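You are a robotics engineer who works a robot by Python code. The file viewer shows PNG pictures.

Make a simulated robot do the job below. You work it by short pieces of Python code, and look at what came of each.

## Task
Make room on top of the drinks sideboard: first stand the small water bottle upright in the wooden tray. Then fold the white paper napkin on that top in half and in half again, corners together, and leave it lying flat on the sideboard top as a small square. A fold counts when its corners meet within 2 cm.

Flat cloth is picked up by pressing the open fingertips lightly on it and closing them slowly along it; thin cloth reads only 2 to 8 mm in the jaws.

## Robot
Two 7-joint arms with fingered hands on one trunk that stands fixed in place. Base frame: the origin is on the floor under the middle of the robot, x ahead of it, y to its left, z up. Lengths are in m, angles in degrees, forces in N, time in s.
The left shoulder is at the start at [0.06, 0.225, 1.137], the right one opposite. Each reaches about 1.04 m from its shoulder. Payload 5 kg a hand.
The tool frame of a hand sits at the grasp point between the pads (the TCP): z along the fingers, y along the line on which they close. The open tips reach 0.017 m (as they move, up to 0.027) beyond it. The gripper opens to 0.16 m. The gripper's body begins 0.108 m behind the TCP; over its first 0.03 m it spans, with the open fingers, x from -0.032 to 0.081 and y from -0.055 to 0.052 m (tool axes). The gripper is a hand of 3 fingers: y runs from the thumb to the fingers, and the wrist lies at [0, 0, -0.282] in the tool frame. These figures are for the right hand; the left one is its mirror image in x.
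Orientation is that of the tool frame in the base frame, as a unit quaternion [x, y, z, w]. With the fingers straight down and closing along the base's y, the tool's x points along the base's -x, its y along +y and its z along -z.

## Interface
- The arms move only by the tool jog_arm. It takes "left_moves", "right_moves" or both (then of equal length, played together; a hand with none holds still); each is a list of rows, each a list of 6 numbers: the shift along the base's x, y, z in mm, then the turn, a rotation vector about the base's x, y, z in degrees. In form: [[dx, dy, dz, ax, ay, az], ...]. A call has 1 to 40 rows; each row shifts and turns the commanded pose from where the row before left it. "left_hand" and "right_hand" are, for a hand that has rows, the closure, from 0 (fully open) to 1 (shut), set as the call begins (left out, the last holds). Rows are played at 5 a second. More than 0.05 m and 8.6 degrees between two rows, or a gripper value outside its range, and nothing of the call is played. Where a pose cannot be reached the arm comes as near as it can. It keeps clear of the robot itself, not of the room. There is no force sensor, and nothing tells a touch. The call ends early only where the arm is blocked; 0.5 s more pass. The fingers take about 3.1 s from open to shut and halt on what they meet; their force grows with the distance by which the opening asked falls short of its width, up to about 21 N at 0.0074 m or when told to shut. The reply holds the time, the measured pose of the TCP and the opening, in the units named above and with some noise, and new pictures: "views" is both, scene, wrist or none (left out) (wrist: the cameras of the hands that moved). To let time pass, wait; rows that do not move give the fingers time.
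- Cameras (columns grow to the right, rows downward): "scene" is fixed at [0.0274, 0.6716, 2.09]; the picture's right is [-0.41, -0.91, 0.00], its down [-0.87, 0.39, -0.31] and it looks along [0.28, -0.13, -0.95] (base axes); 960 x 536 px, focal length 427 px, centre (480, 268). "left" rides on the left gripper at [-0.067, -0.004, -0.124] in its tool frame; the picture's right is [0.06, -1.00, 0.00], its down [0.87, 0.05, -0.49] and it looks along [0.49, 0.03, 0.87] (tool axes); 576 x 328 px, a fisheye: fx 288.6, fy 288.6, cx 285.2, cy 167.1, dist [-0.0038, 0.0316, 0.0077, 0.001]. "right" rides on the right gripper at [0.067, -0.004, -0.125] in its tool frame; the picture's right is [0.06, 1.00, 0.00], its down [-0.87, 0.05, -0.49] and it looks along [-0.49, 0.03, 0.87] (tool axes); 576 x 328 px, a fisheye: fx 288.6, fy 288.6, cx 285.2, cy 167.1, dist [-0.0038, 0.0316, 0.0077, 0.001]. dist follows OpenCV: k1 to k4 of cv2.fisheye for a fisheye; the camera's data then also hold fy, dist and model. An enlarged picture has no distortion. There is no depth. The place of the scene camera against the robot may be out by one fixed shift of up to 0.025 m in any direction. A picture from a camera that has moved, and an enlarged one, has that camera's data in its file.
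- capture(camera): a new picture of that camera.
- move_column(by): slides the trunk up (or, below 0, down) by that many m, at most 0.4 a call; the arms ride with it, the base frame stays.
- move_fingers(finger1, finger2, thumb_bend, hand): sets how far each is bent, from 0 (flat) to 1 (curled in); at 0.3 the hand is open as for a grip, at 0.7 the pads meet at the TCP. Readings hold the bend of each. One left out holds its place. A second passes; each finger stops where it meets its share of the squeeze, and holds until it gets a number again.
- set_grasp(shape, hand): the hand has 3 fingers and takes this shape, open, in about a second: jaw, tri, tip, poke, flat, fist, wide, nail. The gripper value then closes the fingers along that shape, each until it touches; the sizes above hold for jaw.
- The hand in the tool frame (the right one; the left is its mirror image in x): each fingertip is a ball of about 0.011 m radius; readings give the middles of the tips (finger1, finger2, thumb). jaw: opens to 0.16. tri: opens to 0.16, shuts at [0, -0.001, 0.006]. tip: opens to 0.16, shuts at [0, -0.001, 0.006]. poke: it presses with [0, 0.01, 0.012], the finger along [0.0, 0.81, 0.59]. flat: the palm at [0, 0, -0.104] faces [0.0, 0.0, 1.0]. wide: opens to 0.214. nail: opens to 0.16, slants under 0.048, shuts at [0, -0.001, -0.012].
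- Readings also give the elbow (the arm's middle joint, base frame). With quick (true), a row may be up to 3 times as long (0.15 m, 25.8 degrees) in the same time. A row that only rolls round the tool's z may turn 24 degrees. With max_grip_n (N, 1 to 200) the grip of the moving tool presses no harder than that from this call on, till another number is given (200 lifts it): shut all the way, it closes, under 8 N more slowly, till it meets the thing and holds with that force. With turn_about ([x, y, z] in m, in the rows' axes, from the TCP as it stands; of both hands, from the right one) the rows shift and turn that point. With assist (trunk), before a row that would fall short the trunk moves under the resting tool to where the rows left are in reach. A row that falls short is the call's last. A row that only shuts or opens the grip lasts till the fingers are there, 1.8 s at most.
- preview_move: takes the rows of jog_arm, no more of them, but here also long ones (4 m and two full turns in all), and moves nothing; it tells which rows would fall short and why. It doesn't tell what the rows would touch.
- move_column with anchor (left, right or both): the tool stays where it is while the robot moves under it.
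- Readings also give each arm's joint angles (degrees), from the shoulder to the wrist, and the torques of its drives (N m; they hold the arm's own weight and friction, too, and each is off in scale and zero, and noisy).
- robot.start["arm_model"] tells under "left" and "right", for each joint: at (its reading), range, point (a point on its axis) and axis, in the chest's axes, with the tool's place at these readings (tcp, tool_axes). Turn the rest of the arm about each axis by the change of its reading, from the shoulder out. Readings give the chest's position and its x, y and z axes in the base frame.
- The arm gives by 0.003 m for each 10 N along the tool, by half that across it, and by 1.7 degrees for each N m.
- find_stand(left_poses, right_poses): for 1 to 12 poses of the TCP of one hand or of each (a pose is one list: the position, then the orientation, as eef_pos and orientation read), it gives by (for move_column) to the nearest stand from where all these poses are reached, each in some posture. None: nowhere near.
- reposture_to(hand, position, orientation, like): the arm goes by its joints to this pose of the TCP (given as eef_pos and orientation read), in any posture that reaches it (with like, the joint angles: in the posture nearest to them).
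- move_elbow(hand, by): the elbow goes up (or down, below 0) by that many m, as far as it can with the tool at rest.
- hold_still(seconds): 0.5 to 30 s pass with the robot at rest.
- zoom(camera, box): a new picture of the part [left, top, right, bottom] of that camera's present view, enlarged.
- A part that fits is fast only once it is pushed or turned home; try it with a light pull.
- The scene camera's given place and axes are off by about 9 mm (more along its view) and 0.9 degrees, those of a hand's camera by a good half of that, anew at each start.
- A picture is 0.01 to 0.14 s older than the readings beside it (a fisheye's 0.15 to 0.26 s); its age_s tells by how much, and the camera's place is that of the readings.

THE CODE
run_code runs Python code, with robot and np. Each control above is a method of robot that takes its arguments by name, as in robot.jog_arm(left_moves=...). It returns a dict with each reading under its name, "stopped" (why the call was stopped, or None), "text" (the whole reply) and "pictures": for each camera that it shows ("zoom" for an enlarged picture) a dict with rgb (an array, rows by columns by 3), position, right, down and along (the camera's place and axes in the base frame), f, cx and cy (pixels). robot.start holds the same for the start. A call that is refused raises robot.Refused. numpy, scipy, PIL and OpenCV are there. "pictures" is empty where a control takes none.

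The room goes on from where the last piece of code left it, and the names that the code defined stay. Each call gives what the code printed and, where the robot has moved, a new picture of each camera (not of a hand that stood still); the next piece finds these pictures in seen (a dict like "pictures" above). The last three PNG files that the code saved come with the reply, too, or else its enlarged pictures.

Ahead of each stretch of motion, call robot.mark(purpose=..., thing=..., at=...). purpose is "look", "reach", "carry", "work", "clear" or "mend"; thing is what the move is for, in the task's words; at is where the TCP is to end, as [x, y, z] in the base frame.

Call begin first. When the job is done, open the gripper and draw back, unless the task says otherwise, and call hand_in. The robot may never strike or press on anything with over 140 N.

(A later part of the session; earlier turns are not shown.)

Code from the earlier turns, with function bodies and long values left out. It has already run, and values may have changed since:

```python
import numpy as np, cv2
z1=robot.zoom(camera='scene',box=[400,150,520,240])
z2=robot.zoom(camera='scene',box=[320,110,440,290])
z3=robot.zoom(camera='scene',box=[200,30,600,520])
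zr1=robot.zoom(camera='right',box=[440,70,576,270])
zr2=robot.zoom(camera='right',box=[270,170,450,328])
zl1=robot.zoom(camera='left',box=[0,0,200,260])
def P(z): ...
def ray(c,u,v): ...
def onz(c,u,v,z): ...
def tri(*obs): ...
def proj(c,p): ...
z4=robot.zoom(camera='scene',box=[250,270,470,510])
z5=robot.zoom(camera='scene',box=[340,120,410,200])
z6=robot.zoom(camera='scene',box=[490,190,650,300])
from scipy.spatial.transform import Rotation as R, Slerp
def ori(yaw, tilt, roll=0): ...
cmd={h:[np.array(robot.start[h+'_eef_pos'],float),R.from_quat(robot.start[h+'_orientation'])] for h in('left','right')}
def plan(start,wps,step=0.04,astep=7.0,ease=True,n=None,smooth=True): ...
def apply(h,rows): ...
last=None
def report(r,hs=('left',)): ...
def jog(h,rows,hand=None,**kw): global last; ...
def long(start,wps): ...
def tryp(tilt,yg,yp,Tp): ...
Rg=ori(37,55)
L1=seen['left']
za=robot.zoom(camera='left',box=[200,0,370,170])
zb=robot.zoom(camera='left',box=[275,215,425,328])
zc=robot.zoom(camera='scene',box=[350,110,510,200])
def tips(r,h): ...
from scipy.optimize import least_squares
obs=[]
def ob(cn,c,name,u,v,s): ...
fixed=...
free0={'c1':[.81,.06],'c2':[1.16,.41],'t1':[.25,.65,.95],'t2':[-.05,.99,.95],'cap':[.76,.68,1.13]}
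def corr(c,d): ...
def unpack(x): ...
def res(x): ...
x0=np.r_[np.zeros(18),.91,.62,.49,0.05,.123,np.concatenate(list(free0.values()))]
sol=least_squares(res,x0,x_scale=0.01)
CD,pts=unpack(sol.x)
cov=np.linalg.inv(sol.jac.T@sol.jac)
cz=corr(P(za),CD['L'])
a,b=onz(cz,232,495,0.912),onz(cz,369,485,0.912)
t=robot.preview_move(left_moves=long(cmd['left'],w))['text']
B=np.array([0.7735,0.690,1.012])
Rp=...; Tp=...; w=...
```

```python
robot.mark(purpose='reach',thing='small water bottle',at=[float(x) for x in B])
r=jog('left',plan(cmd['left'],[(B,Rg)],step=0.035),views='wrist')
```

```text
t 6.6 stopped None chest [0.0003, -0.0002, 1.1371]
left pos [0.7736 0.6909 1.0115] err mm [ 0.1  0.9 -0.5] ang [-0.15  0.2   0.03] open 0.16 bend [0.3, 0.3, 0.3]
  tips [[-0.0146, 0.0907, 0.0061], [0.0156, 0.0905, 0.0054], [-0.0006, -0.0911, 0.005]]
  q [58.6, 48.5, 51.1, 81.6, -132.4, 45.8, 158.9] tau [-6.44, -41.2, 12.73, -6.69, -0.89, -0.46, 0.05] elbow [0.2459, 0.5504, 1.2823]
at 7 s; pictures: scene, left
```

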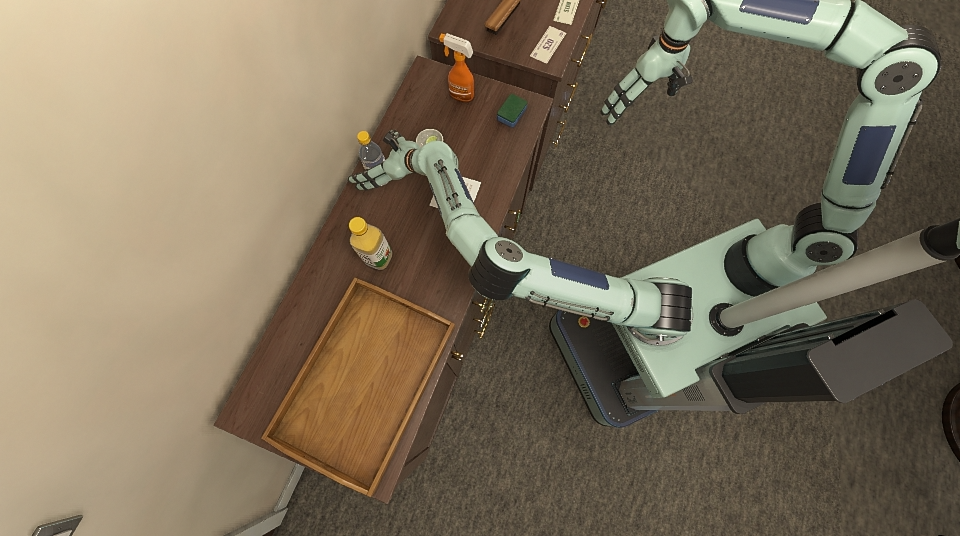

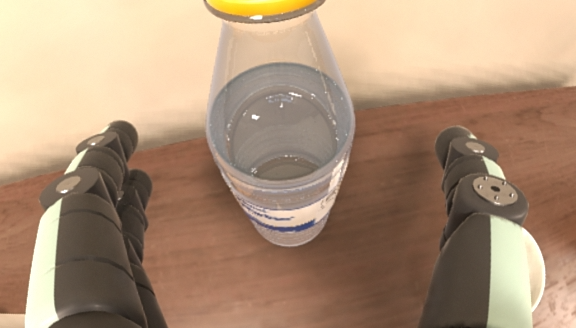

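```python
L2=seen['left'];c2=corr(L2,CD['L'])
p1,e1=tri((cz,286,263),(c2,280,122));p2,e2=tri((cz,303,542),(c2,292,246))
print('water centre',p1,e1,'base front',p2,e2)
print('in tool',Rg.inv().apply(p1-cmd['left'][0]))
if np.linalg.norm(p1[:2]-B[:2])<0.009:
    r=jog('left',[[0]*6],hand=1.0,views='wrist')
```

```text
water centre [0.7651 0.6852 1.0527] [0.0014, 0.0014] base front [0.7519 0.6764 0.9008] [0.0014, 0.0014]
in tool [-0.02783473  0.0012218  -0.03120617]
at 7 s; pictures: none, as the robot has not moved
```

```python
zd=robot.zoom(camera='left',box=[170,30,400,260])
```

```text
at 7 s; pictures: 043_zoom.png
```

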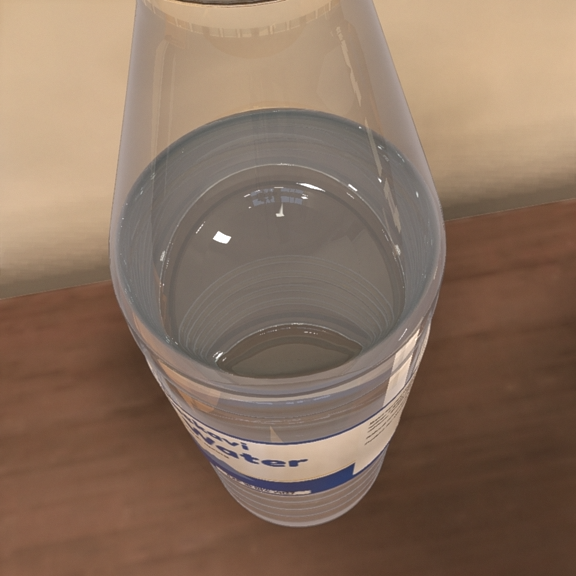

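```python
cd=corr(P(zd),CD['L'])
T=[(cz,200,365,1),(cz,225,470,1),(cz,381,345,-1),(cz,372,445,-1),(cd,135,340,1),(cd,170,400,1),(cd,205,456,1),(cd,433,315,-1),(cd,411,388,-1),(cd,392,440,-1)]
A_=[];b_=[]
for c,u,v,s in T:
    o,d=ray(c,u,v);d=d[:2]/np.linalg.norm(d[:2]);n=np.array([-d[1],d[0]])
    A_.append([n[0],n[1],s]);b_.append(n@o[:2])
x,*_=np.linalg.lstsq(np.array(A_),np.array(b_),rcond=None);print(x,(np.array(A_)@x-b_).round(4))
print('offset along/lat',(x[:2]-B[:2])@[np.cos(np.radians(37)),np.sin(np.radians(37))],(x[:2]-B[:2])@[-np.sin(np.radians(37)),np.cos(np.radians(37))])
```

```text
[0.77620444 0.69501177 0.03259382] [ 0.0009  0.0014  0.0019  0.0012 -0.0006 -0.001  -0.001  -0.0014 -0.0008
 -0.0012]
offset along/lat 0.005176021489873027 0.0023750078209112367
at 7 s; pictures: none, as the robot has not moved
```

```python
r=jog('left',[[0]*6],hand=1.0,views='wrist')
```

```text
t 12.4 stopped None chest [0.0007, 0.0, 1.1371]
left pos [0.7736 0.6897 1.0104] err mm [ 0.1 -0.3 -1.6] ang [-0.02  0.13 -0.18] open 0.0557 bend [0.55, 0.56, 0.57]
  tips [[-0.0156, 0.0398, 0.0065], [0.0149, 0.0384, 0.0053], [0.0, -0.0368, 0.0042]]
  q [58.6, 48.4, 51.1, 81.8, -132.4, 45.9, 158.9] tau [-7.79, -44.29, 14.68, -8.25, -1.31, -0.66, 0.06] elbow [0.2523, 0.551, 1.2846]
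at 12 s; pictures: scene, left
```

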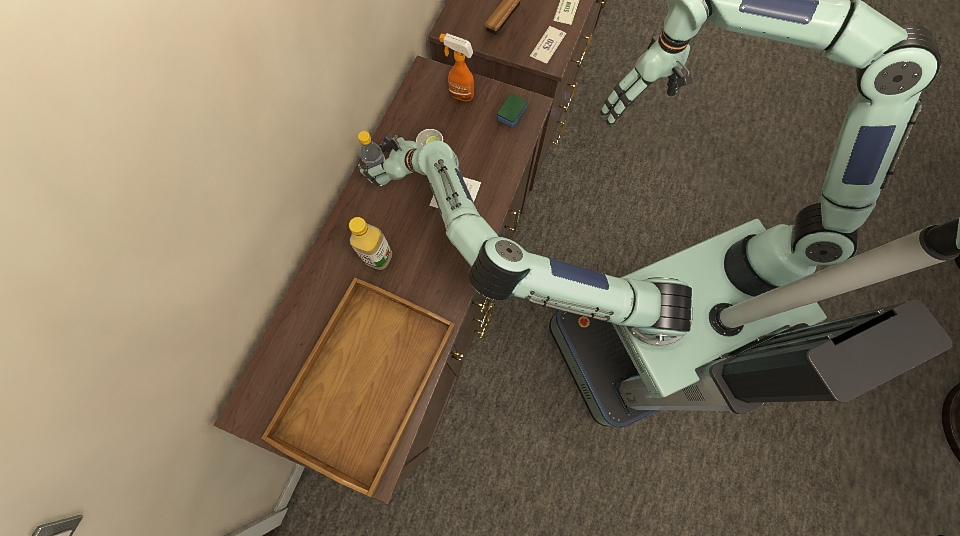

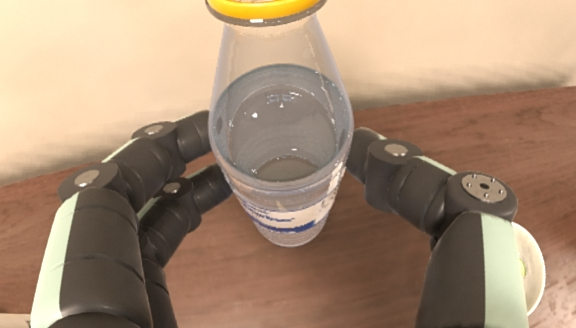

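```python
CS=lambda z:corr(P(z),CD['S'])
ZT=0.901
tray=[onz(CS(z4),*p,0.945) for p in [(470,17),(692,120),(504,507),(260,376)]]
print(np.round(tray,3),np.mean(tray,0).round(3),'juice',onz(CS(z2),478,432,ZT).round(3))
Tp=np.array([0.255,0.89,1.02]); Rp=ori(62,55)
robot.mark(purpose='carry',thing='small water bottle',at=[float(x) for x in Tp])
r=jog('left',plan(cmd['left'],[(B+[-0.004,-0.003,0.035],Rg),(B+[-0.035,-0.025,0.07],Rg)],step=0.025),views='wrist')
```

```text
[[ 0.483  0.864  0.945]
 [ 0.252  0.662  0.945]
 [-0.049  1.007  0.945]
 [ 0.183  1.21   0.945]] [0.217 0.936 0.945] juice [0.538 0.785 0.901]
t 14.1 stopped None chest [0.0007, 0.0002, 1.1364]
left pos [0.7388 0.6659 1.0854] err mm [0.3 0.9 3.4] ang [-0.02 -0.03 -0.07] open 0.0557 bend [0.55, 0.56, 0.57]
  tips [[-0.0156, 0.0398, 0.0065], [0.0149, 0.0384, 0.0053], [0.0, -0.0368, 0.0042]]
  q [62.5, 38.5, 55.8, 90.1, -126.0, 48.5, 157.1] tau [-7.73, -40.43, 14.16, -10.13, -1.34, -0.79, -0.03] elbow [0.2121, 0.5323, 1.3436]
at 14 s; pictures: scene, left
```

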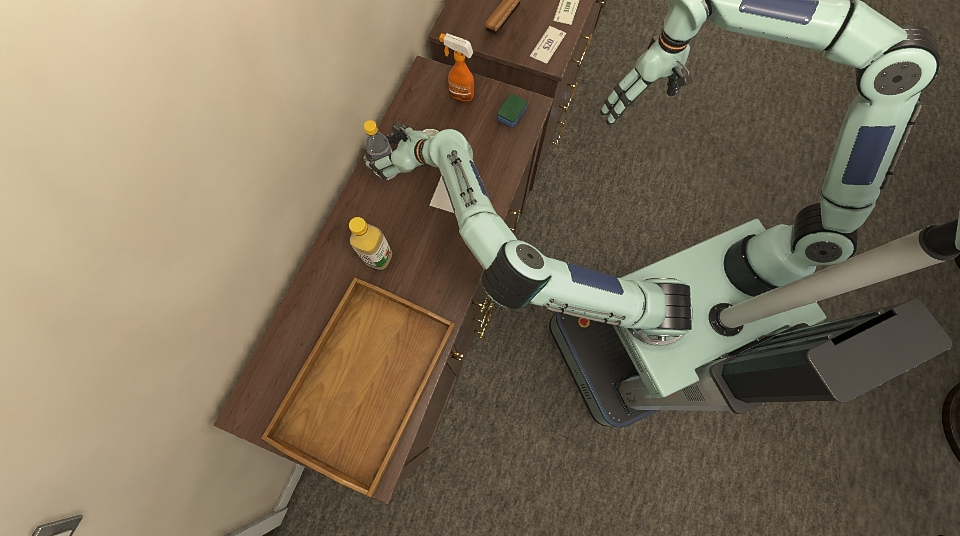

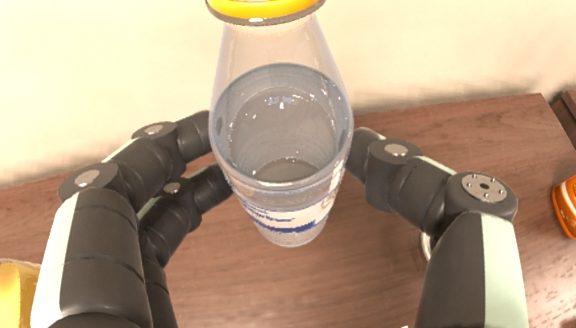

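```python
L3=seen['left']
rows=plan(cmd['left'],[([0.57,0.58,1.10],ori(44,55)),([0.38,0.69,1.10],ori(54,55)),(Tp+[0.012,-0.025,0.07],Rp),(Tp+[0,0,0.025],Rp)],step=0.036)
t=robot.preview_move(left_moves=rows)['text'];print(len(rows),t)
if t.startswith('every'):
    r=jog('left',rows,views='wrist')
```

```text
21 every row is in reach
left fingertips at the last pose, as now bent (base frame): [[0.226, 0.922, 1.054], [0.219, 0.906, 1.029], [0.289, 0.876, 1.043]]
t 18.6 stopped None chest [0.0005, -0.0002, 1.1394]
left pos [0.2523 0.8886 1.0457] err mm [-2.7 -1.4  0.7] ang [ 0.08 -0.11  0.01] open 0.0555 bend [0.55, 0.56, 0.57]
  tips [[-0.0156, 0.0398, 0.0065], [0.0149, 0.0384, 0.0053], [0.0, -0.0368, 0.0042]]
  q [129.8, 82.5, 119.7, 115.1, -152.9, 81.9, 113.5] tau [1.21, -33.87, 18.24, 1.87, -1.59, -2.06, 0.05] elbow [-0.1675, 0.5546, 1.0953]
at 19 s; pictures: scene, left
```

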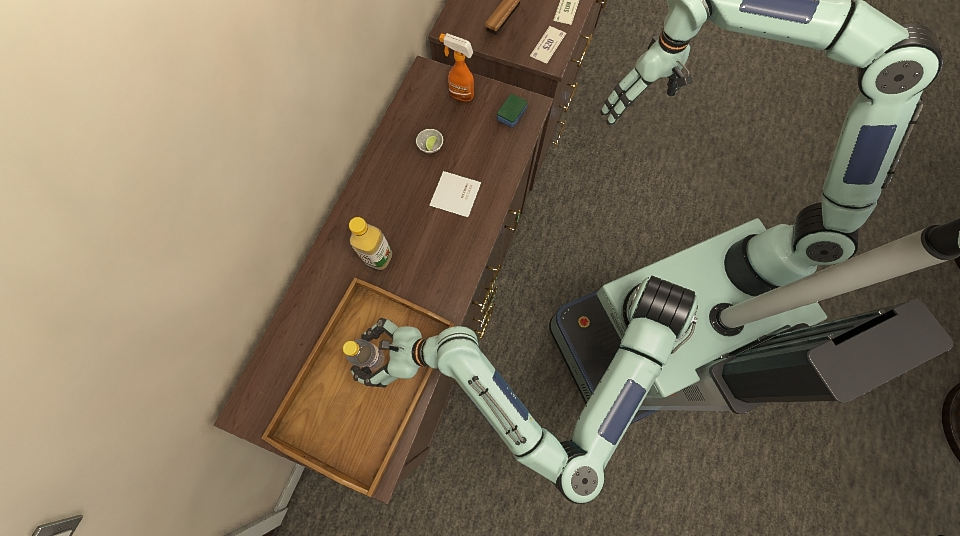

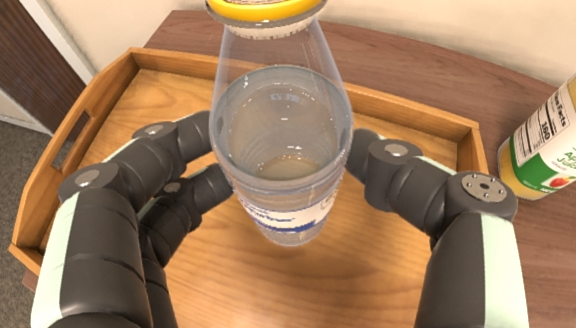

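```python
L4=seen['left']
ze=robot.zoom(camera='left',box=[90,0,200,110])
zf=robot.zoom(camera='left',box=[420,90,520,190])
zg_=robot.zoom(camera='scene',box=[250,265,410,455])
```

```text
at 19 s; pictures: 051_zoom.png, 052_zoom.png, 053_zoom.png
```

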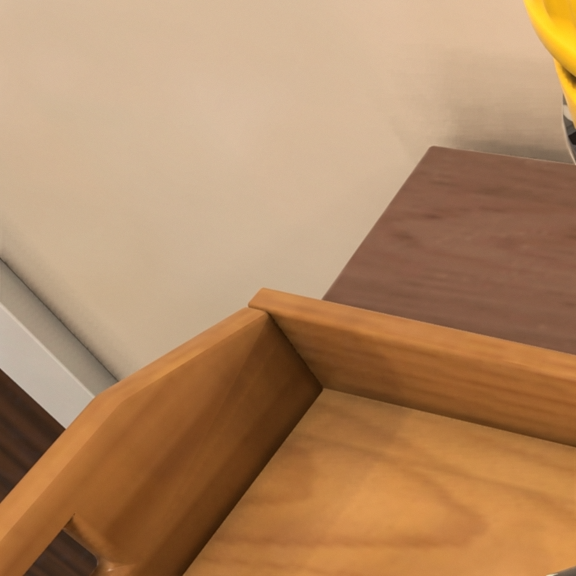

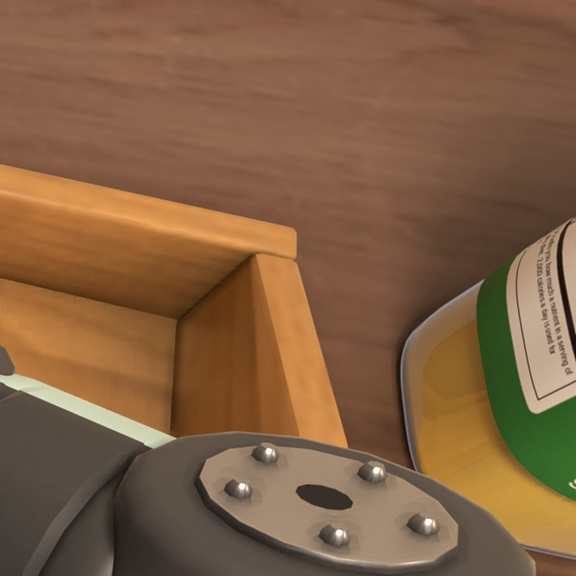

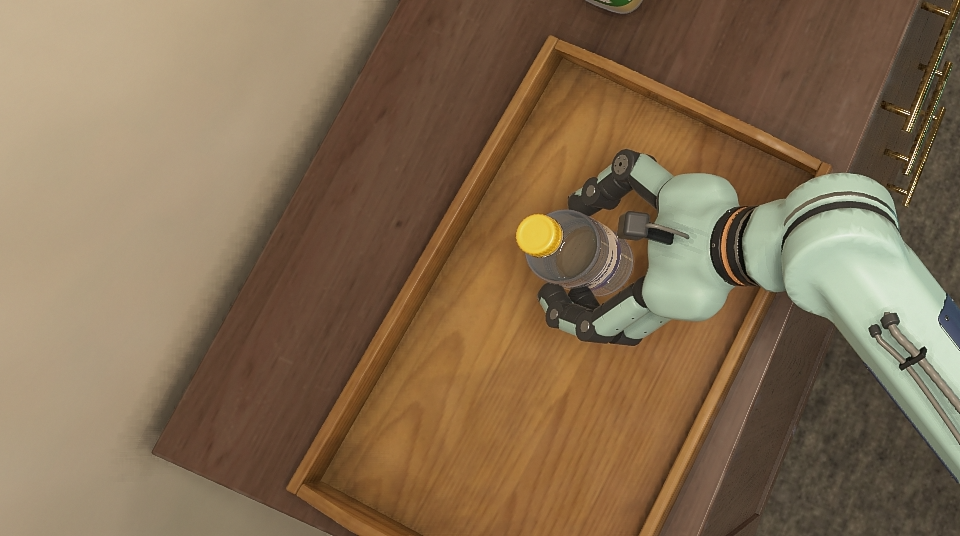

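```python
ob('L',P(ze),'c3',432,146,3);ob('S',P(zg_),'c3',152,453,1.5)
ob('L',P(ze),'t3',262,288,3);ob('S',P(zg_),'t3',287,489,1.5)
ob('L',P(zf),'t4',296,229,3);ob('S',P(zg_),'t4',551,36,1.5)
ob('L',P(ze),'fl3',324,388,3);ob('S',P(zg_),'fl3',320,480,1.5)
ob('L',P(zf),'fl4',177,319,3);ob('S',P(zg_),'fl4',562,59,1.5)
ob('L',L3,'c2',541,93,1.5)
free0.update({'c3':[.27,1.33],'t3':[.18,1.21,.945],'t4':[.48,.86,.945],'fl3':[.18,1.2,.91],'fl4':[.47,.86,.91]})
def fit():
    global sol,CD,pts
    x0=np.r_[np.zeros(18),.905,.63,.5,0.05,.124,np.concatenate(list(free0.values()))]
    sol=least_squares(res,x0,x_scale=0.01);CD,pts=unpack(sol.x)
    cov=np.linalg.inv(sol.jac.T@sol.jac)
    print(sol.cost,sol.x[18:23].round(4),np.sqrt(np.diag(cov))[18:23].round(4))
    for k,v in CD.items(): print(k,(v[:3]*1000).round(1),np.degrees(v[3:]).round(2))
    for k,v in pts.items(): print(k,v.round(4))
fit();print(res(sol.x).round(1))
```

```text
10.979341854340694 [0.8968 0.6345 0.5012 0.048  0.1251] [0.003  0.0016 0.0015 0.0041 0.0007]
S [-14.5  14.2   6.9] [ 0.54 -0.03 -0.36]
L [1.  2.5 3.2] [0.08 0.31 0.2 ]
R [-2.2  1.5  3.4] [-0.24 -0.5  -0.  ]
f1 [0.6236 0.6914 1.1257]
f2 [0.6093 0.6804 1.1014]
f3 [0.2743 0.4579 1.1327]
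f4 [0.2441 0.4577 1.1334]
A [0.7229 0.5055 0.8978]
D [0.6303 0.5896 0.8978]
C [0.5461 0.497  0.8978]
B [0.6388 0.4128 0.8978]
c1 [0.8371 0.0619 0.8968]
c2 [1.1869 0.4132 0.8968]
t1 [0.2548 0.6667 0.9429]
t2 [-0.0512  1.0054  0.942 ]
cap [0.7813 0.6935 1.1145]
c3 [0.2661 1.3354 0.8968]
t3 [0.1798 1.2102 0.9397]
t4 [0.4868 0.8677 0.932 ]
fl3 [0.1793 1.1964 0.9052]
fl4 [0.4739 0.8696 0.8949]
[ 0.5  0.1  0.   0.2 -0.1 -0.1 -0.5 -0.1 -0.7  0.   0.4  0.1 -0.1  0.1
 -0.1 -0.1  0.5  0.1  0.3  0.3  0.1 -0.7 -0.1 -0.2 -0.7  0.2 -0.8 -0.8
  0.5  0.8 -0.5 -0.3  0.6  0.6  0.  -0.5 -0.5  0.4  0.3  0.3  0.2  0.4
 -0.5  0.1 -0.4  0.2 -0.1 -0.5  0.3 -0.   0.1 -0.2  0.2  0.2  0.2  0.3
 -0.6  0.2  0.4 -0.5  0.5  0.6 -0.1 -0.1  0.2 -0.1  0.2  0.1 -1.2  1.2
  0.6  1.  -0.1 -0.6  0.3  0.8  1.1  0.2  0.9  0.6 -0.7  0.5  1.1 -0.7
 -1.4 -0. ]
at 19 s; pictures: none, as the robot has not moved
```

```python
r=jog('left',[[0,0,-8,0,0,0],[0,0,-8,0,0,0],[0,0,-6,0,0,0],[0,0,-3,0,0,0],[0,0,-2,0,0,0]],views='wrist')
```

```text
t 19.8 stopped None chest [-0.0001, 0.0008, 1.1374]
left pos [0.2545 0.89   1.0197] err mm [-0.5  0.   1.7] ang [ 0.03 -0.03  0.03] open 0.0555 bend [0.55, 0.56, 0.57]
  tips [[-0.0156, 0.0398, 0.0065], [0.0149, 0.0384, 0.0053], [0.0, -0.0368, 0.0042]]
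  q [129.3, 85.1, 117.8, 115.5, -155.6, 80.9, 113.9] tau [2.22, -32.8, 15.69, 2.25, -1.16, -1.25, 0.02] elbow [-0.1677, 0.5535, 1.0739]
at 20 s; pictures: scene, left
```

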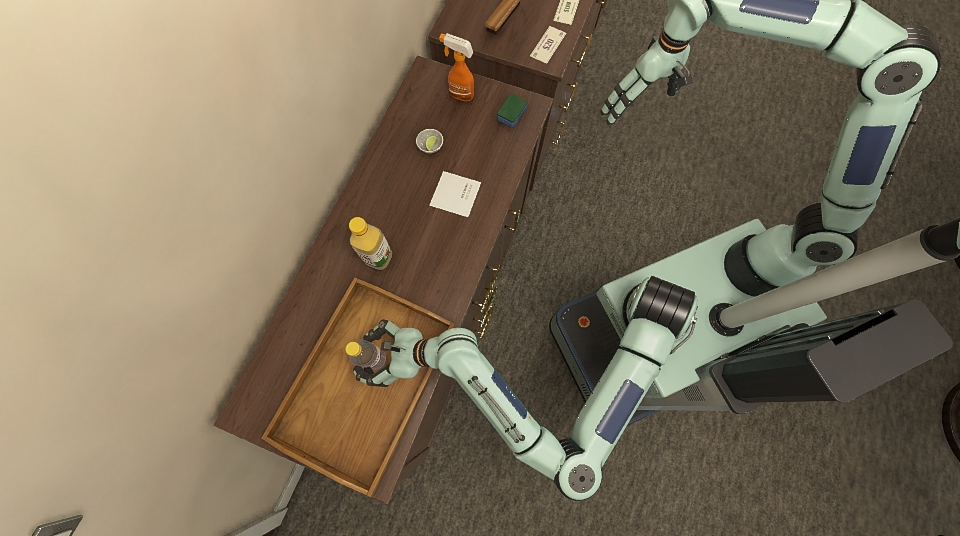

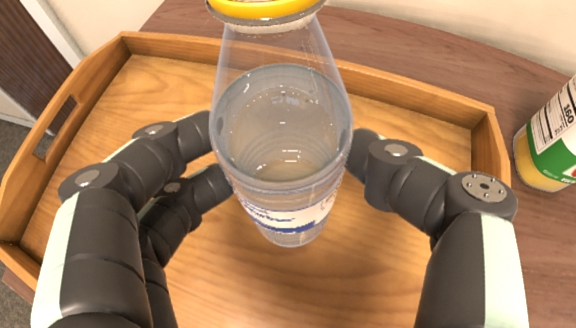

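```python
r=jog('left',[[0,0,-2,0,0,0]],views='wrist')
```

```text
t 20.3 stopped None chest [-0.0002, 0.0004, 1.1375]
left pos [0.2547 0.8899 1.0194] err mm [-0.3 -0.1  3.4] ang [ 0.21 -0.03 -0.04] open 0.0555 bend [0.55, 0.56, 0.57]
  tips [[-0.0156, 0.0398, 0.0065], [0.0149, 0.0384, 0.0053], [0.0, -0.0368, 0.0042]]
  q [129.3, 85.2, 117.7, 115.5, -155.8, 80.8, 114.0] tau [2.54, -30.13, 12.87, 1.56, -0.51, -0.36, 0.04] elbow [-0.1694, 0.5527, 1.0699]
at 20 s; pictures: scene
```

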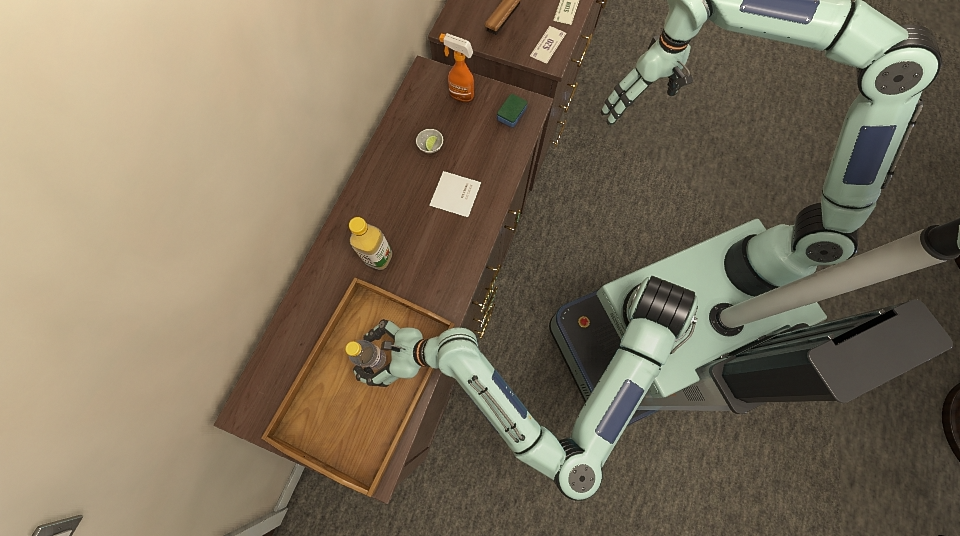

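```python
p0=cmd['left'][0].copy()
back=p0-0.085*Rp.apply([0,0,1])+[0,0,0.015]
NC=np.array([0.633,0.502,0.90]); YAW=47.7
rows1=plan(cmd['left'],[(back,ori(60,50))],step=0.03)
w2=[([0.32,0.66,1.11],ori(53,25)),([0.52,0.54,1.07],ori(YAW,5)),(NC+[0,0,0.10],ori(YAW,0))]
rows2=plan([back,ori(60,50)],w2)
print(len(rows1),len(rows2),robot.preview_move(left_moves=rows1+rows2)['text'])
e1=np.array([np.cos(np.radians(YAW)),np.sin(np.radians(YAW)),0]);e2=np.array([-e1[1],e1[0],0])
for y2 in (YAW-90,YAW+90):
    print(y2,robot.preview_move(left_moves=long(cmd['left'],[(back,ori(60,50))]+w2+[(NC+[0,0,.017],ori(YAW,0)),(NC-0.06*e2+[0,0,.02],R.from_rotvec(np.radians(20)*e1)*ori(YAW,0)),(NC+[0,0,.07],ori(y2,0)),(NC+[0,0,.017],ori(y2,0))]))['text'].split('\n')[0])
```

```text
6 17 every row is in reach
left fingertips at the last pose, as now bent (base frame): [[0.613, 0.541, 0.994], [0.594, 0.518, 0.994], [0.66, 0.478, 0.996]]
-42.3 every row is in reach
137.7 left hand would fall short: row 7, 8 (row 7: joint 5, 7 at its end (1 is at the shoulder); short by 0.004 m and 6.0 degrees; another posture of the arm reaches the last pose; with assist the robot looks for a place from which the rows are in reach)
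at 20 s; pictures: scene
```

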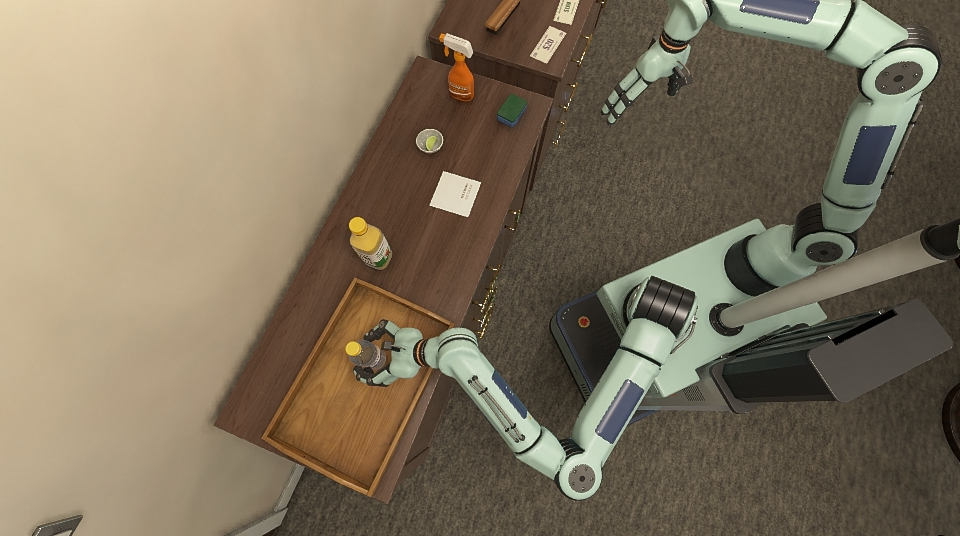

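```python
robot.mark(purpose='clear',thing='small water bottle',at=[float(x) for x in back])
r=jog('left',[[0]*6],hand=0.3)
print(r['left_opening'])
if r['left_opening']>0.095:
    r=jog('left',rows1,views='wrist')
```

```text
t 23.1 stopped None chest [-0.0002, 0.0008, 1.1373]
left pos [0.2539 0.8899 1.015 ] err mm [-1.1 -0.1 -1. ] ang [ 0.14 -0.02  0.13] open 0.1119 bend [0.42, 0.42, 0.42]
  tips [[-0.0147, 0.0665, 0.0063], [0.0148, 0.0663, 0.0057], [0.0001, -0.0684, 0.0053]]
  q [129.2, 85.5, 117.5, 115.4, -156.0, 80.6, 114.0] tau [1.86, -32.23, 15.63, 1.95, -0.79, -1.15, 0.02] elbow [-0.1673, 0.5529, 1.0687]
0.1119
t 24.8 stopped None chest [-0.0, -0.0002, 1.1353]
left pos [0.2239 0.8293 1.0797] err mm [ 1.6  0.8 -0.1] ang [ 0.09 -0.3   0.11] open 0.1119 bend [0.42, 0.42, 0.42]
  tips [[-0.0147, 0.0665, 0.0063], [0.0148, 0.0663, 0.0057], [0.0001, -0.0684, 0.0053]]
  q [129.6, 86.4, 132.9, 121.6, -152.3, 102.2, 99.0] tau [2.55, -31.52, 13.01, 0.73, -0.69, -1.19, -0.01] elbow [-0.172, 0.5493, 1.0729]
at 25 s; pictures: scene, left
```

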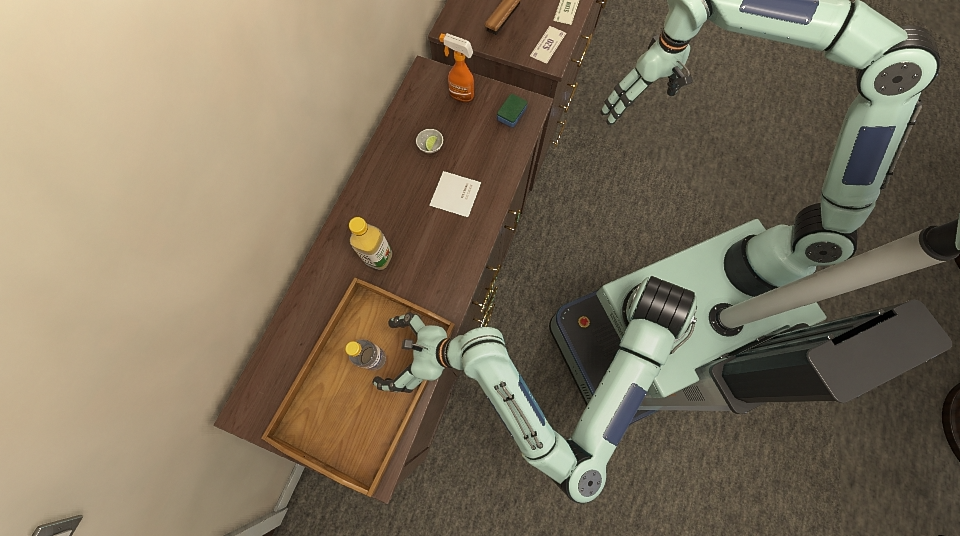

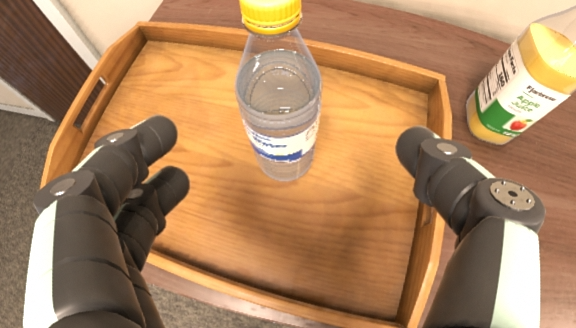

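```python
L5=seen['left']
robot.mark(purpose='reach',thing='white paper napkin',at=[0.633,0.502,0.917])
r=jog('left',rows2,views='wrist')
L6=r['pictures']['left']
zh=robot.zoom(camera='left',box=[170,0,400,200])
```

```text
t 28.6 stopped None chest [0.0008, 0.0, 1.1366]
left pos [0.635  0.5055 1.0003] err mm [2.  3.5 0.3] ang [ 0.26 -0.01  0.2 ] open 0.1119 bend [0.42, 0.42, 0.42]
  tips [[-0.0147, 0.0665, 0.0063], [0.0148, 0.0663, 0.0057], [0.0001, -0.0684, 0.0053]]
  q [57.0, 65.0, 90.3, 72.8, -132.4, 129.3, 105.2] tau [-7.19, -38.66, 13.59, -0.07, -0.06, 0.03, 0.04] elbow [0.2896, 0.5507, 1.2]
at 29 s; pictures: scene, left, 066_zoom.png
```

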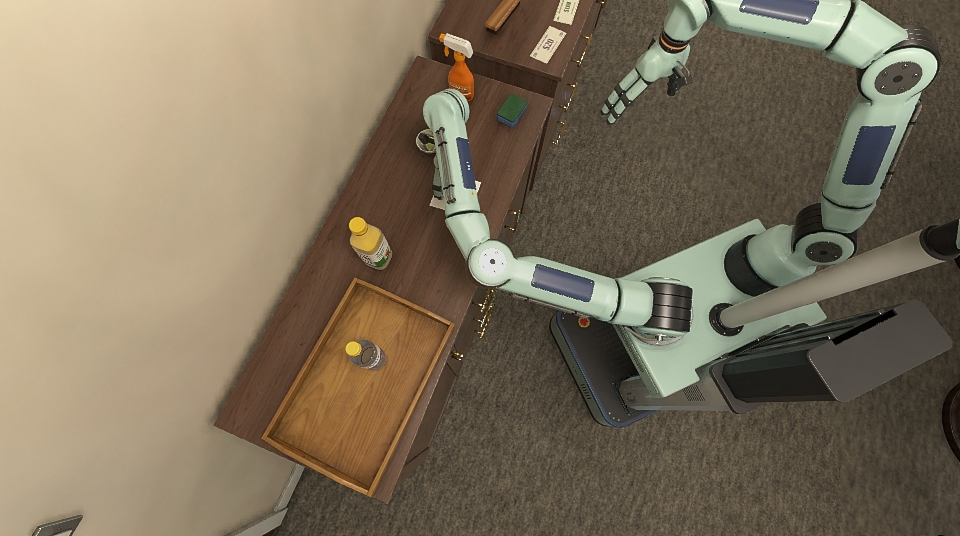

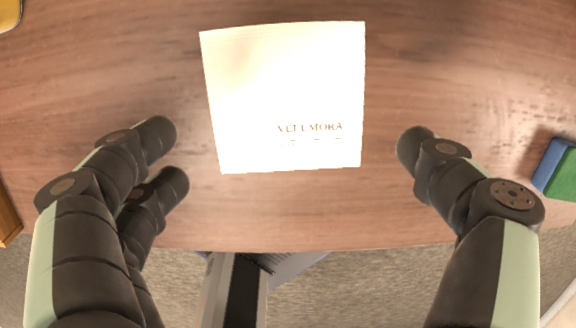

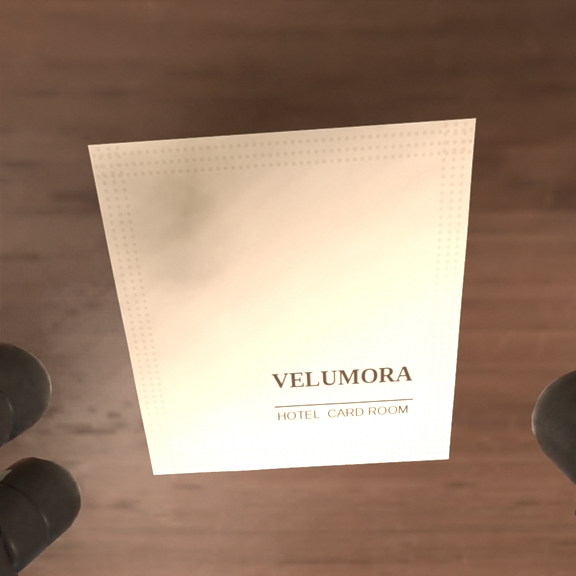

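```python
print({a:b for a,b in P(zh).items() if a!='rgb'}, L6['position'], seen['left']['position'])
for n,p in zip('DABC',[(88,145),(476,118),(449.5,459),(153.5,474.5)]): ob('L',P(zh),n,*p,1.5)
fit()
for z in (0.895,0.9,0.905):
    q=[onz(corr(P(zh),CD['L']),*p,z) for p in [(88,145),(476,118),(449.5,459),(153.5,474.5)]]
    print(z,np.mean(q,0).round(4),[np.linalg.norm(q[i]-q[i-1]).round(4) for i in range(4)])
for t in tips(last,'left'): print(proj(L6,t).round(1),proj(corr(L6,CD['L']),t).round(1))
zi=robot.zoom(camera='left',box=[120,100,220,210]);zj=robot.zoom(camera='left',box=[370,100,470,210])
```

```text
{'position': array([0.6822, 0.5523, 1.1241]), 'right': array([ 0.698 , -0.7161, -0.0015]), 'down': array([-0.6244, -0.6097,  0.4884]), 'along': array([-0.3507, -0.3399, -0.8726]), 'f': 605.3, 'cx': 288.3, 'cy': 460.5, 'age_s': 0.2} [0.6822 0.5523 1.1241] [0.6822 0.5523 1.1241]
12.397970906009792 [0.8968 0.6355 0.5023 0.0478 0.1254] [0.0016 0.0013 0.0013 0.0028 0.0006]
S [-12.2  15.7   7.4] [ 0.62 -0.19 -0.34]
L [0.8 1.4 4.4] [0.1  0.31 0.21]
R [-1.9  1.9  3.6] [-0.26 -0.48  0.03]
f1 [0.6236 0.6914 1.1257]
f2 [0.6093 0.6804 1.1014]
f3 [0.2743 0.4579 1.1327]
f4 [0.2441 0.4577 1.1334]
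A [0.7241 0.5065 0.8978]
D [0.6313 0.5908 0.8978]
C [0.5469 0.498  0.8978]
B [0.6397 0.4137 0.8978]
c1 [0.838  0.0627 0.8968]
c2 [1.1881 0.4142 0.8968]
t1 [0.2555 0.6673 0.9408]
t2 [-0.0508  1.0064  0.9398]
cap [0.7823 0.6942 1.1141]
c3 [0.2667 1.3365 0.8968]
t3 [0.1804 1.2113 0.9394]
t4 [0.4881 0.8691 0.9307]
fl3 [0.1799 1.1974 0.905 ]
fl4 [0.4753 0.8711 0.8933]
0.895 [0.635  0.5017 0.895 ] [np.float64(0.1266), np.float64(0.1275), np.float64(0.1271), np.float64(0.1274)]
0.9 [0.636  0.5028 0.9   ] [np.float64(0.1238), np.float64(0.1247), np.float64(0.1243), np.float64(0.1246)]
0.905 [0.637  0.5038 0.905 ] [np.float64(0.121), np.float64(0.1219), np.float64(0.1215), np.float64(0.1217)]
[158.  139.2] [151.4 136.6]
[171.4 187.1] [165.5 185.9]
[414.8 150.6] [415.3 147.3]
at 29 s; pictures: 068_zoom.png, 069_zoom.png
```

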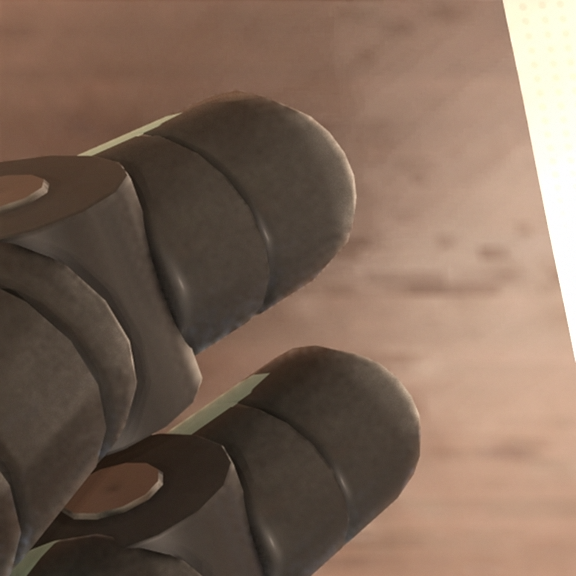

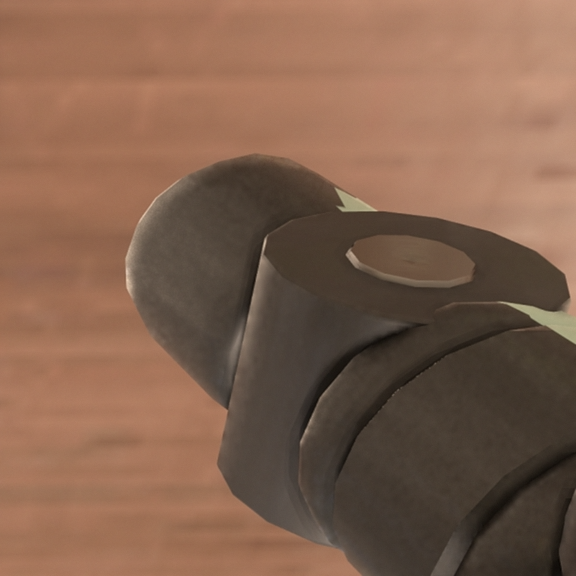

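```python
NC=np.array([0.6355,0.5023,0.898]); YAW=47.74
e1=np.array([np.cos(np.radians(YAW)),np.sin(np.radians(YAW)),0]);e2=np.array([-e1[1],e1[0],0])
Rn=ori(YAW,0)
robot.mark(purpose='reach',thing='white paper napkin',at=[0.6355,0.5023,0.914])
r=jog('left',plan(cmd['left'],[(NC+[0,0,0.020],Rn)],step=0.014),hand=0.77,views='wrist')
print(tips(r,'left').round(4))
```

```text
t 30.6 stopped None chest [0.0008, 0.0005, 1.1344]
left pos [0.6339 0.5036 0.917 ] err mm [-1.6  1.3 -1. ] ang [ 0.24 -0.27  0.16] open 0.0376 bend [0.62, 0.62, 0.61]
  tips [[-0.0151, 0.0275, 0.0054], [0.0156, 0.0272, 0.0049], [-0.0003, -0.0288, 0.0046]]
  q [59.6, 72.1, 89.4, 76.8, -134.7, 123.1, 110.6] tau [-7.53, -38.11, 13.4, 0.84, -0.04, -0.04, 0.08] elbow [0.2862, 0.5579, 1.1428]
[[0.6236 0.5333 0.9117]
 [0.6033 0.5103 0.912 ]
 [0.6555 0.4845 0.9124]]
at 31 s; pictures: scene, left
```

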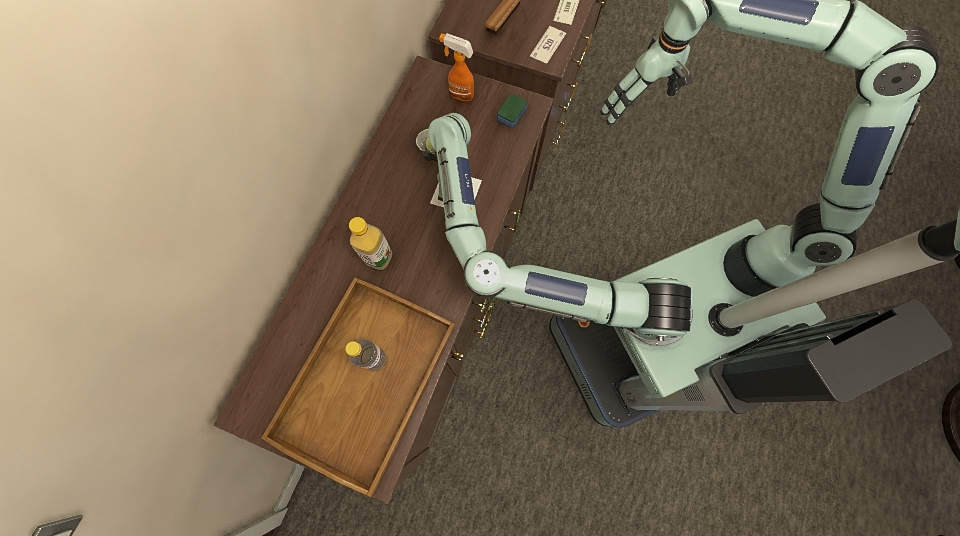

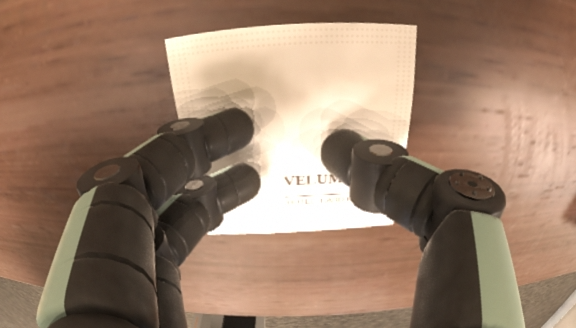

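```python
zk=robot.zoom(camera='left',box=[150,5,430,245])
print({a:b for a,b in P(zk).items() if a!='rgb'})
```

```text
{'position': array([0.6822, 0.5501, 1.0419]), 'right': array([ 0.698 , -0.7161, -0.0009]), 'down': array([-0.6245, -0.6094,  0.4886]), 'along': array([-0.3504, -0.3404, -0.8726]), 'f': 486.3, 'cx': 276.2, 'cy': 382.0, 'age_s': 0.176}
at 31 s; pictures: 072_zoom.png
```

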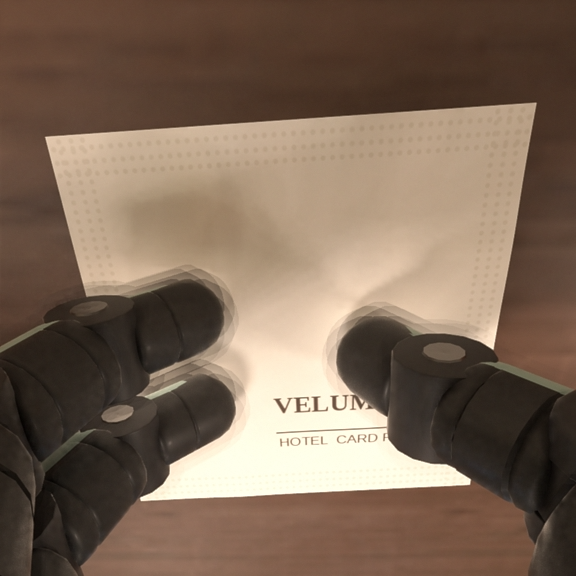

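```python
for z in (0.895,0.9,0.905):
    q=[onz(corr(P(zk),CD['L']),*p,z) for p in [(45.5,137),(537,102.5),(470,484.5),(141.5,501)]]
    print(z,np.mean(q,0).round(4),[np.linalg.norm(q[i]-q[i-1]).round(4) for i in range(4)])
last=robot.hold_still(seconds=0.5);report(last);print(tips(last,'left').round(4))
zk=robot.zoom(camera='left',box=[150,5,430,245])
zs=robot.zoom(camera='scene',box=[400,150,520,240])
```

```text
0.895 [0.6387 0.4957 0.895 ] [np.float64(0.1275), np.float64(0.128), np.float64(0.1276), np.float64(0.1274)]
0.9 [0.6401 0.4975 0.9   ] [np.float64(0.1231), np.float64(0.1236), np.float64(0.1231), np.float64(0.123)]
0.905 [0.6416 0.4993 0.905 ] [np.float64(0.1186), np.float64(0.1191), np.float64(0.1187), np.float64(0.1186)]
t 31.3 stopped None chest [0.0008, 0.0006, 1.1344]
left pos [0.6342 0.5032 0.9186] err mm [-1.3  0.9  0.6] ang [ 0.24 -0.27  0.16] open 0.0357 bend [0.61, 0.61, 0.61]
  tips [[-0.0148, 0.0276, 0.0067], [0.0152, 0.0282, 0.0056], [-0.0002, -0.0288, 0.0045]]
  q [59.6, 72.0, 89.5, 76.9, -134.7, 123.1, 110.6] tau [-7.17, -37.94, 12.91, 0.91, 0.07, 0.14, 0.0] elbow [0.2829, 0.5581, 1.145]
[[0.6237 0.5327 0.912 ]
 [0.6031 0.5109 0.9129]
 [0.6557 0.4841 0.9141]]
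at 31 s; pictures: scene, 074_zoom.png, 075_zoom.png
```

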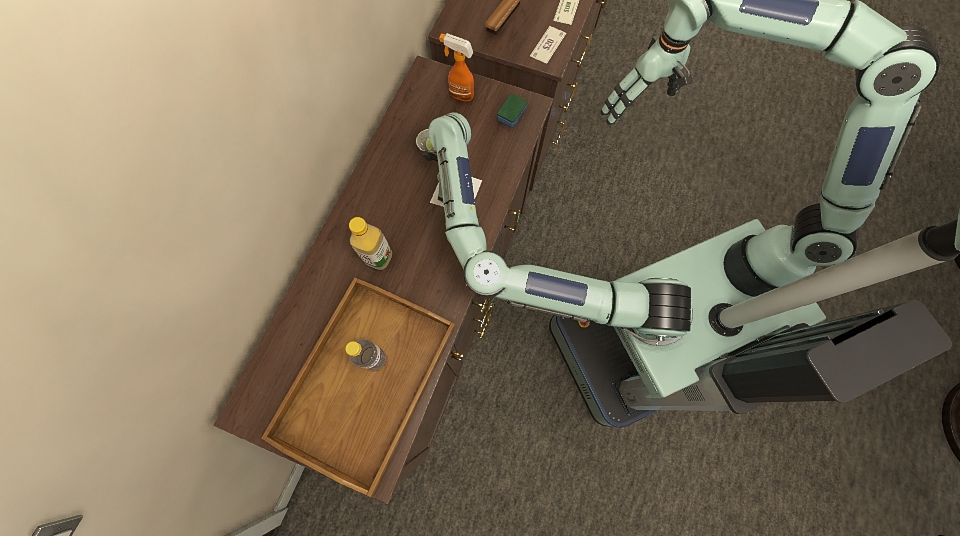

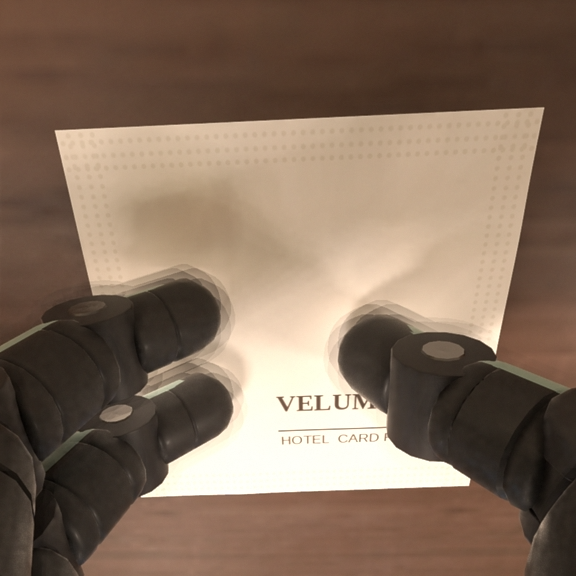

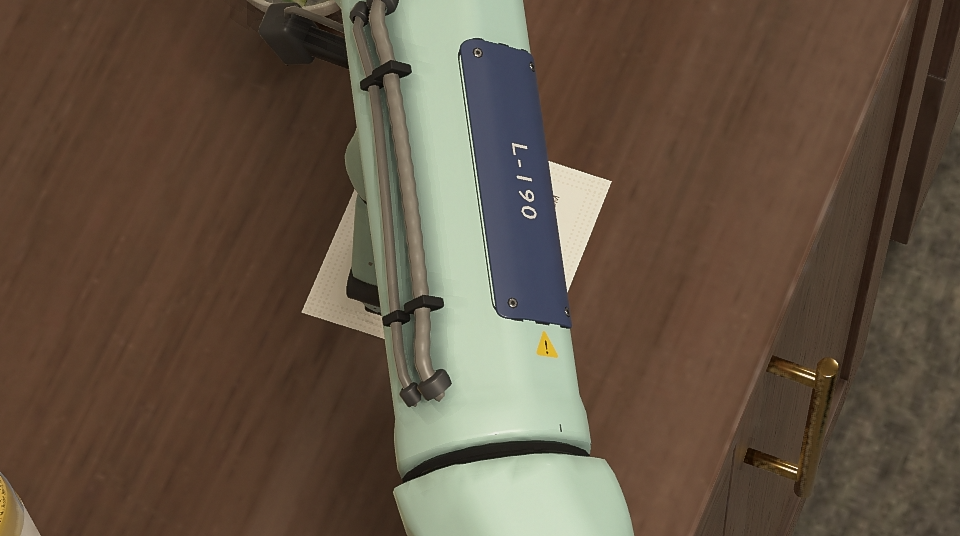

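```python
ck=corr(P(zk),CD['L'])
for z in (0.898,0.9):
    q=[onz(ck,*p,z) for p in [(54.5,130),(544.5,107),(469.5,486.5),(143,497.5)]]
    c=np.mean(q,0);d=(q[0]-q[3])+(q[1]-q[2])
    print(z,c.round(4),[np.linalg.norm(q[i]-q[i-1]).round(4) for i in range(4)],np.degrees(np.arctan2(d[1],d[0])).round(2),'off e1,e2',((c-last['left_eef_pos'])@e1).round(4),((c-last['left_eef_pos'])@e2).round(4))
print(onz(CS(zs),302.5,312,0.898),onz(CS(zs),611.5,181.5,0.898),(onz(CS(zs),302.5,312,0.898)+onz(CS(zs),611.5,181.5,0.898))/2)
for t in tips(last,'left'): print(proj(ck,t).round(1),proj(P(zk),t).round(1))
```

```text
0.898 [0.6405 0.4956 0.898 ] [np.float64(0.1255), np.float64(0.1258), np.float64(0.1258), np.float64(0.1248)] 46.8 off e1,e2 -0.0014 -0.0098
0.9 [0.641  0.4963 0.9   ] [np.float64(0.1237), np.float64(0.124), np.float64(0.1241), np.float64(0.123)] 46.8 off e1,e2 -0.0005 -0.0097
[0.63949754 0.58502753 0.898     ] [0.64504655 0.40840291 0.898     ] [0.64227205 0.49671522 0.898     ]
[169.5 317.8] [178.6 323.6]
[183.6 410.1] [191.5 412.6]
[371.2 355.8] [373.8 360.9]
at 31 s; pictures: none, as the robot has not moved
```

```python
def toolcam(c,r,h='left'):
    Rt=R.from_quat(r[h+'_orientation']);o=dict(c)
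    o['position']=Rt.inv().apply(c['position']-np.array(r[h+'_eef_pos']))
    for k in('right','down','along'): o[k]=Rt.inv().apply(c[k])
    return o
def miss(c,uv,ctr):
    o,d=ray(c,*uv);v=np.array(ctr)-o;return (o+d*(v@d)-ctr)*1000
r6={'left_eef_pos':[0.635,0.5055,1.0003],'left_orientation':(R.from_rotvec(np.radians([0.26,-0.01,0.2]))*ori(47.7,0)).as_quat()}
for name,D in(('nom',np.zeros(6)),('fit',CD['L'])):
    print(name)
    for c,rr,uv,ctr in((zi,r6,(356,198),[-0.015,0.0668,0.006]),(zi,r6,(420,428),[0.015,0.0668,0.006]),(zj,r6,(126,268),[0,-0.0678,0.005]),(zk,last,(222,315),[-.015,.0279,.006]),(zk,last,(233,400),[.015,.0279,.006]),(zk,last,(338,353),[0,-.0288,.005])):
        m=miss(toolcam(corr(P(c),D),rr),uv,np.array(ctr));print('  ',m.round(1),np.linalg.norm(m).round(1))
```

```text
nom
   [  0.7 -10.4   4.4] 11.3
   [  0.4 -10.5   4.4] 11.4
   [0.4 9.5 3.8] 10.2
   [ -1.  -12.9   2.3] 13.2
   [ -1.7 -12.9   2.9] 13.3
   [-2.1 10.3  2.2] 10.8
fit
   [  2.7 -13.3   4.8] 14.4
   [  1.7 -13.4   4.8] 14.3
   [1.9 9.6 3.1] 10.2
   [  0.8 -14.9   1.8] 15.0
   [ -0.7 -14.9   2.4] 15.1
   [-0.8  9.3  1.5] 9.5
at 31 s; pictures: none, as the robot has not moved
```

```python
YAW=46.8
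e1=np.array([np.cos(np.radians(YAW)),np.sin(np.radians(YAW)),0]);e2=np.array([-e1[1],e1[0],0])
pm=np.array(last['left_eef_pos'])
tgt=pm-0.0070*e2-0.0005*e1; tgt[2]=0.9158
Rn=R.from_rotvec(np.radians(0.8)*e1)*ori(YAW,0)
p0=cmd['left'][0].copy()
tg=tgt-np.r_[(pm-p0)[:2]*0.5,0]
wp=[(p0+[0,0,.004],cmd['left'][1]),((p0+tg)/2*[1,1,0]+[0,0,.923],Rn),(tg*[1,1,0]+[0,0,.9225],Rn),(tg*[1,1,0]+[0,0,.919],Rn),(tg,Rn)]
robot.mark(purpose='reach',thing='white paper napkin',at=[float(x) for x in tg])
r=jog('left',long(cmd['left'],wp)+[[0]*6],views='wrist');print(tips(r,'left').round(4))
zk=robot.zoom(camera='left',box=[150,5,430,245])
```

```text
t 33.0 stopped None chest [-0.0006, 0.0005, 1.137]
left pos [0.6403 0.4982 0.9194] err mm [0.7 0.6 3.6] ang [-0.11 -0.15  0.08] open 0.0375 bend [0.61, 0.61, 0.61]
  tips [[-0.0154, 0.03, 0.0062], [0.0154, 0.0286, 0.0057], [0.0004, -0.03, 0.0045]]
  q [58.0, 72.6, 89.3, 75.4, -136.0, 124.4, 108.8] tau [-5.98, -36.23, 11.87, 1.26, -0.02, 0.05, 0.04] elbow [0.2948, 0.551, 1.1437]
[[0.6289 0.53   0.9135]
 [0.6089 0.5066 0.914 ]
 [0.6619 0.4774 0.9146]]
at 33 s; pictures: scene, left, 078_zoom.png
```

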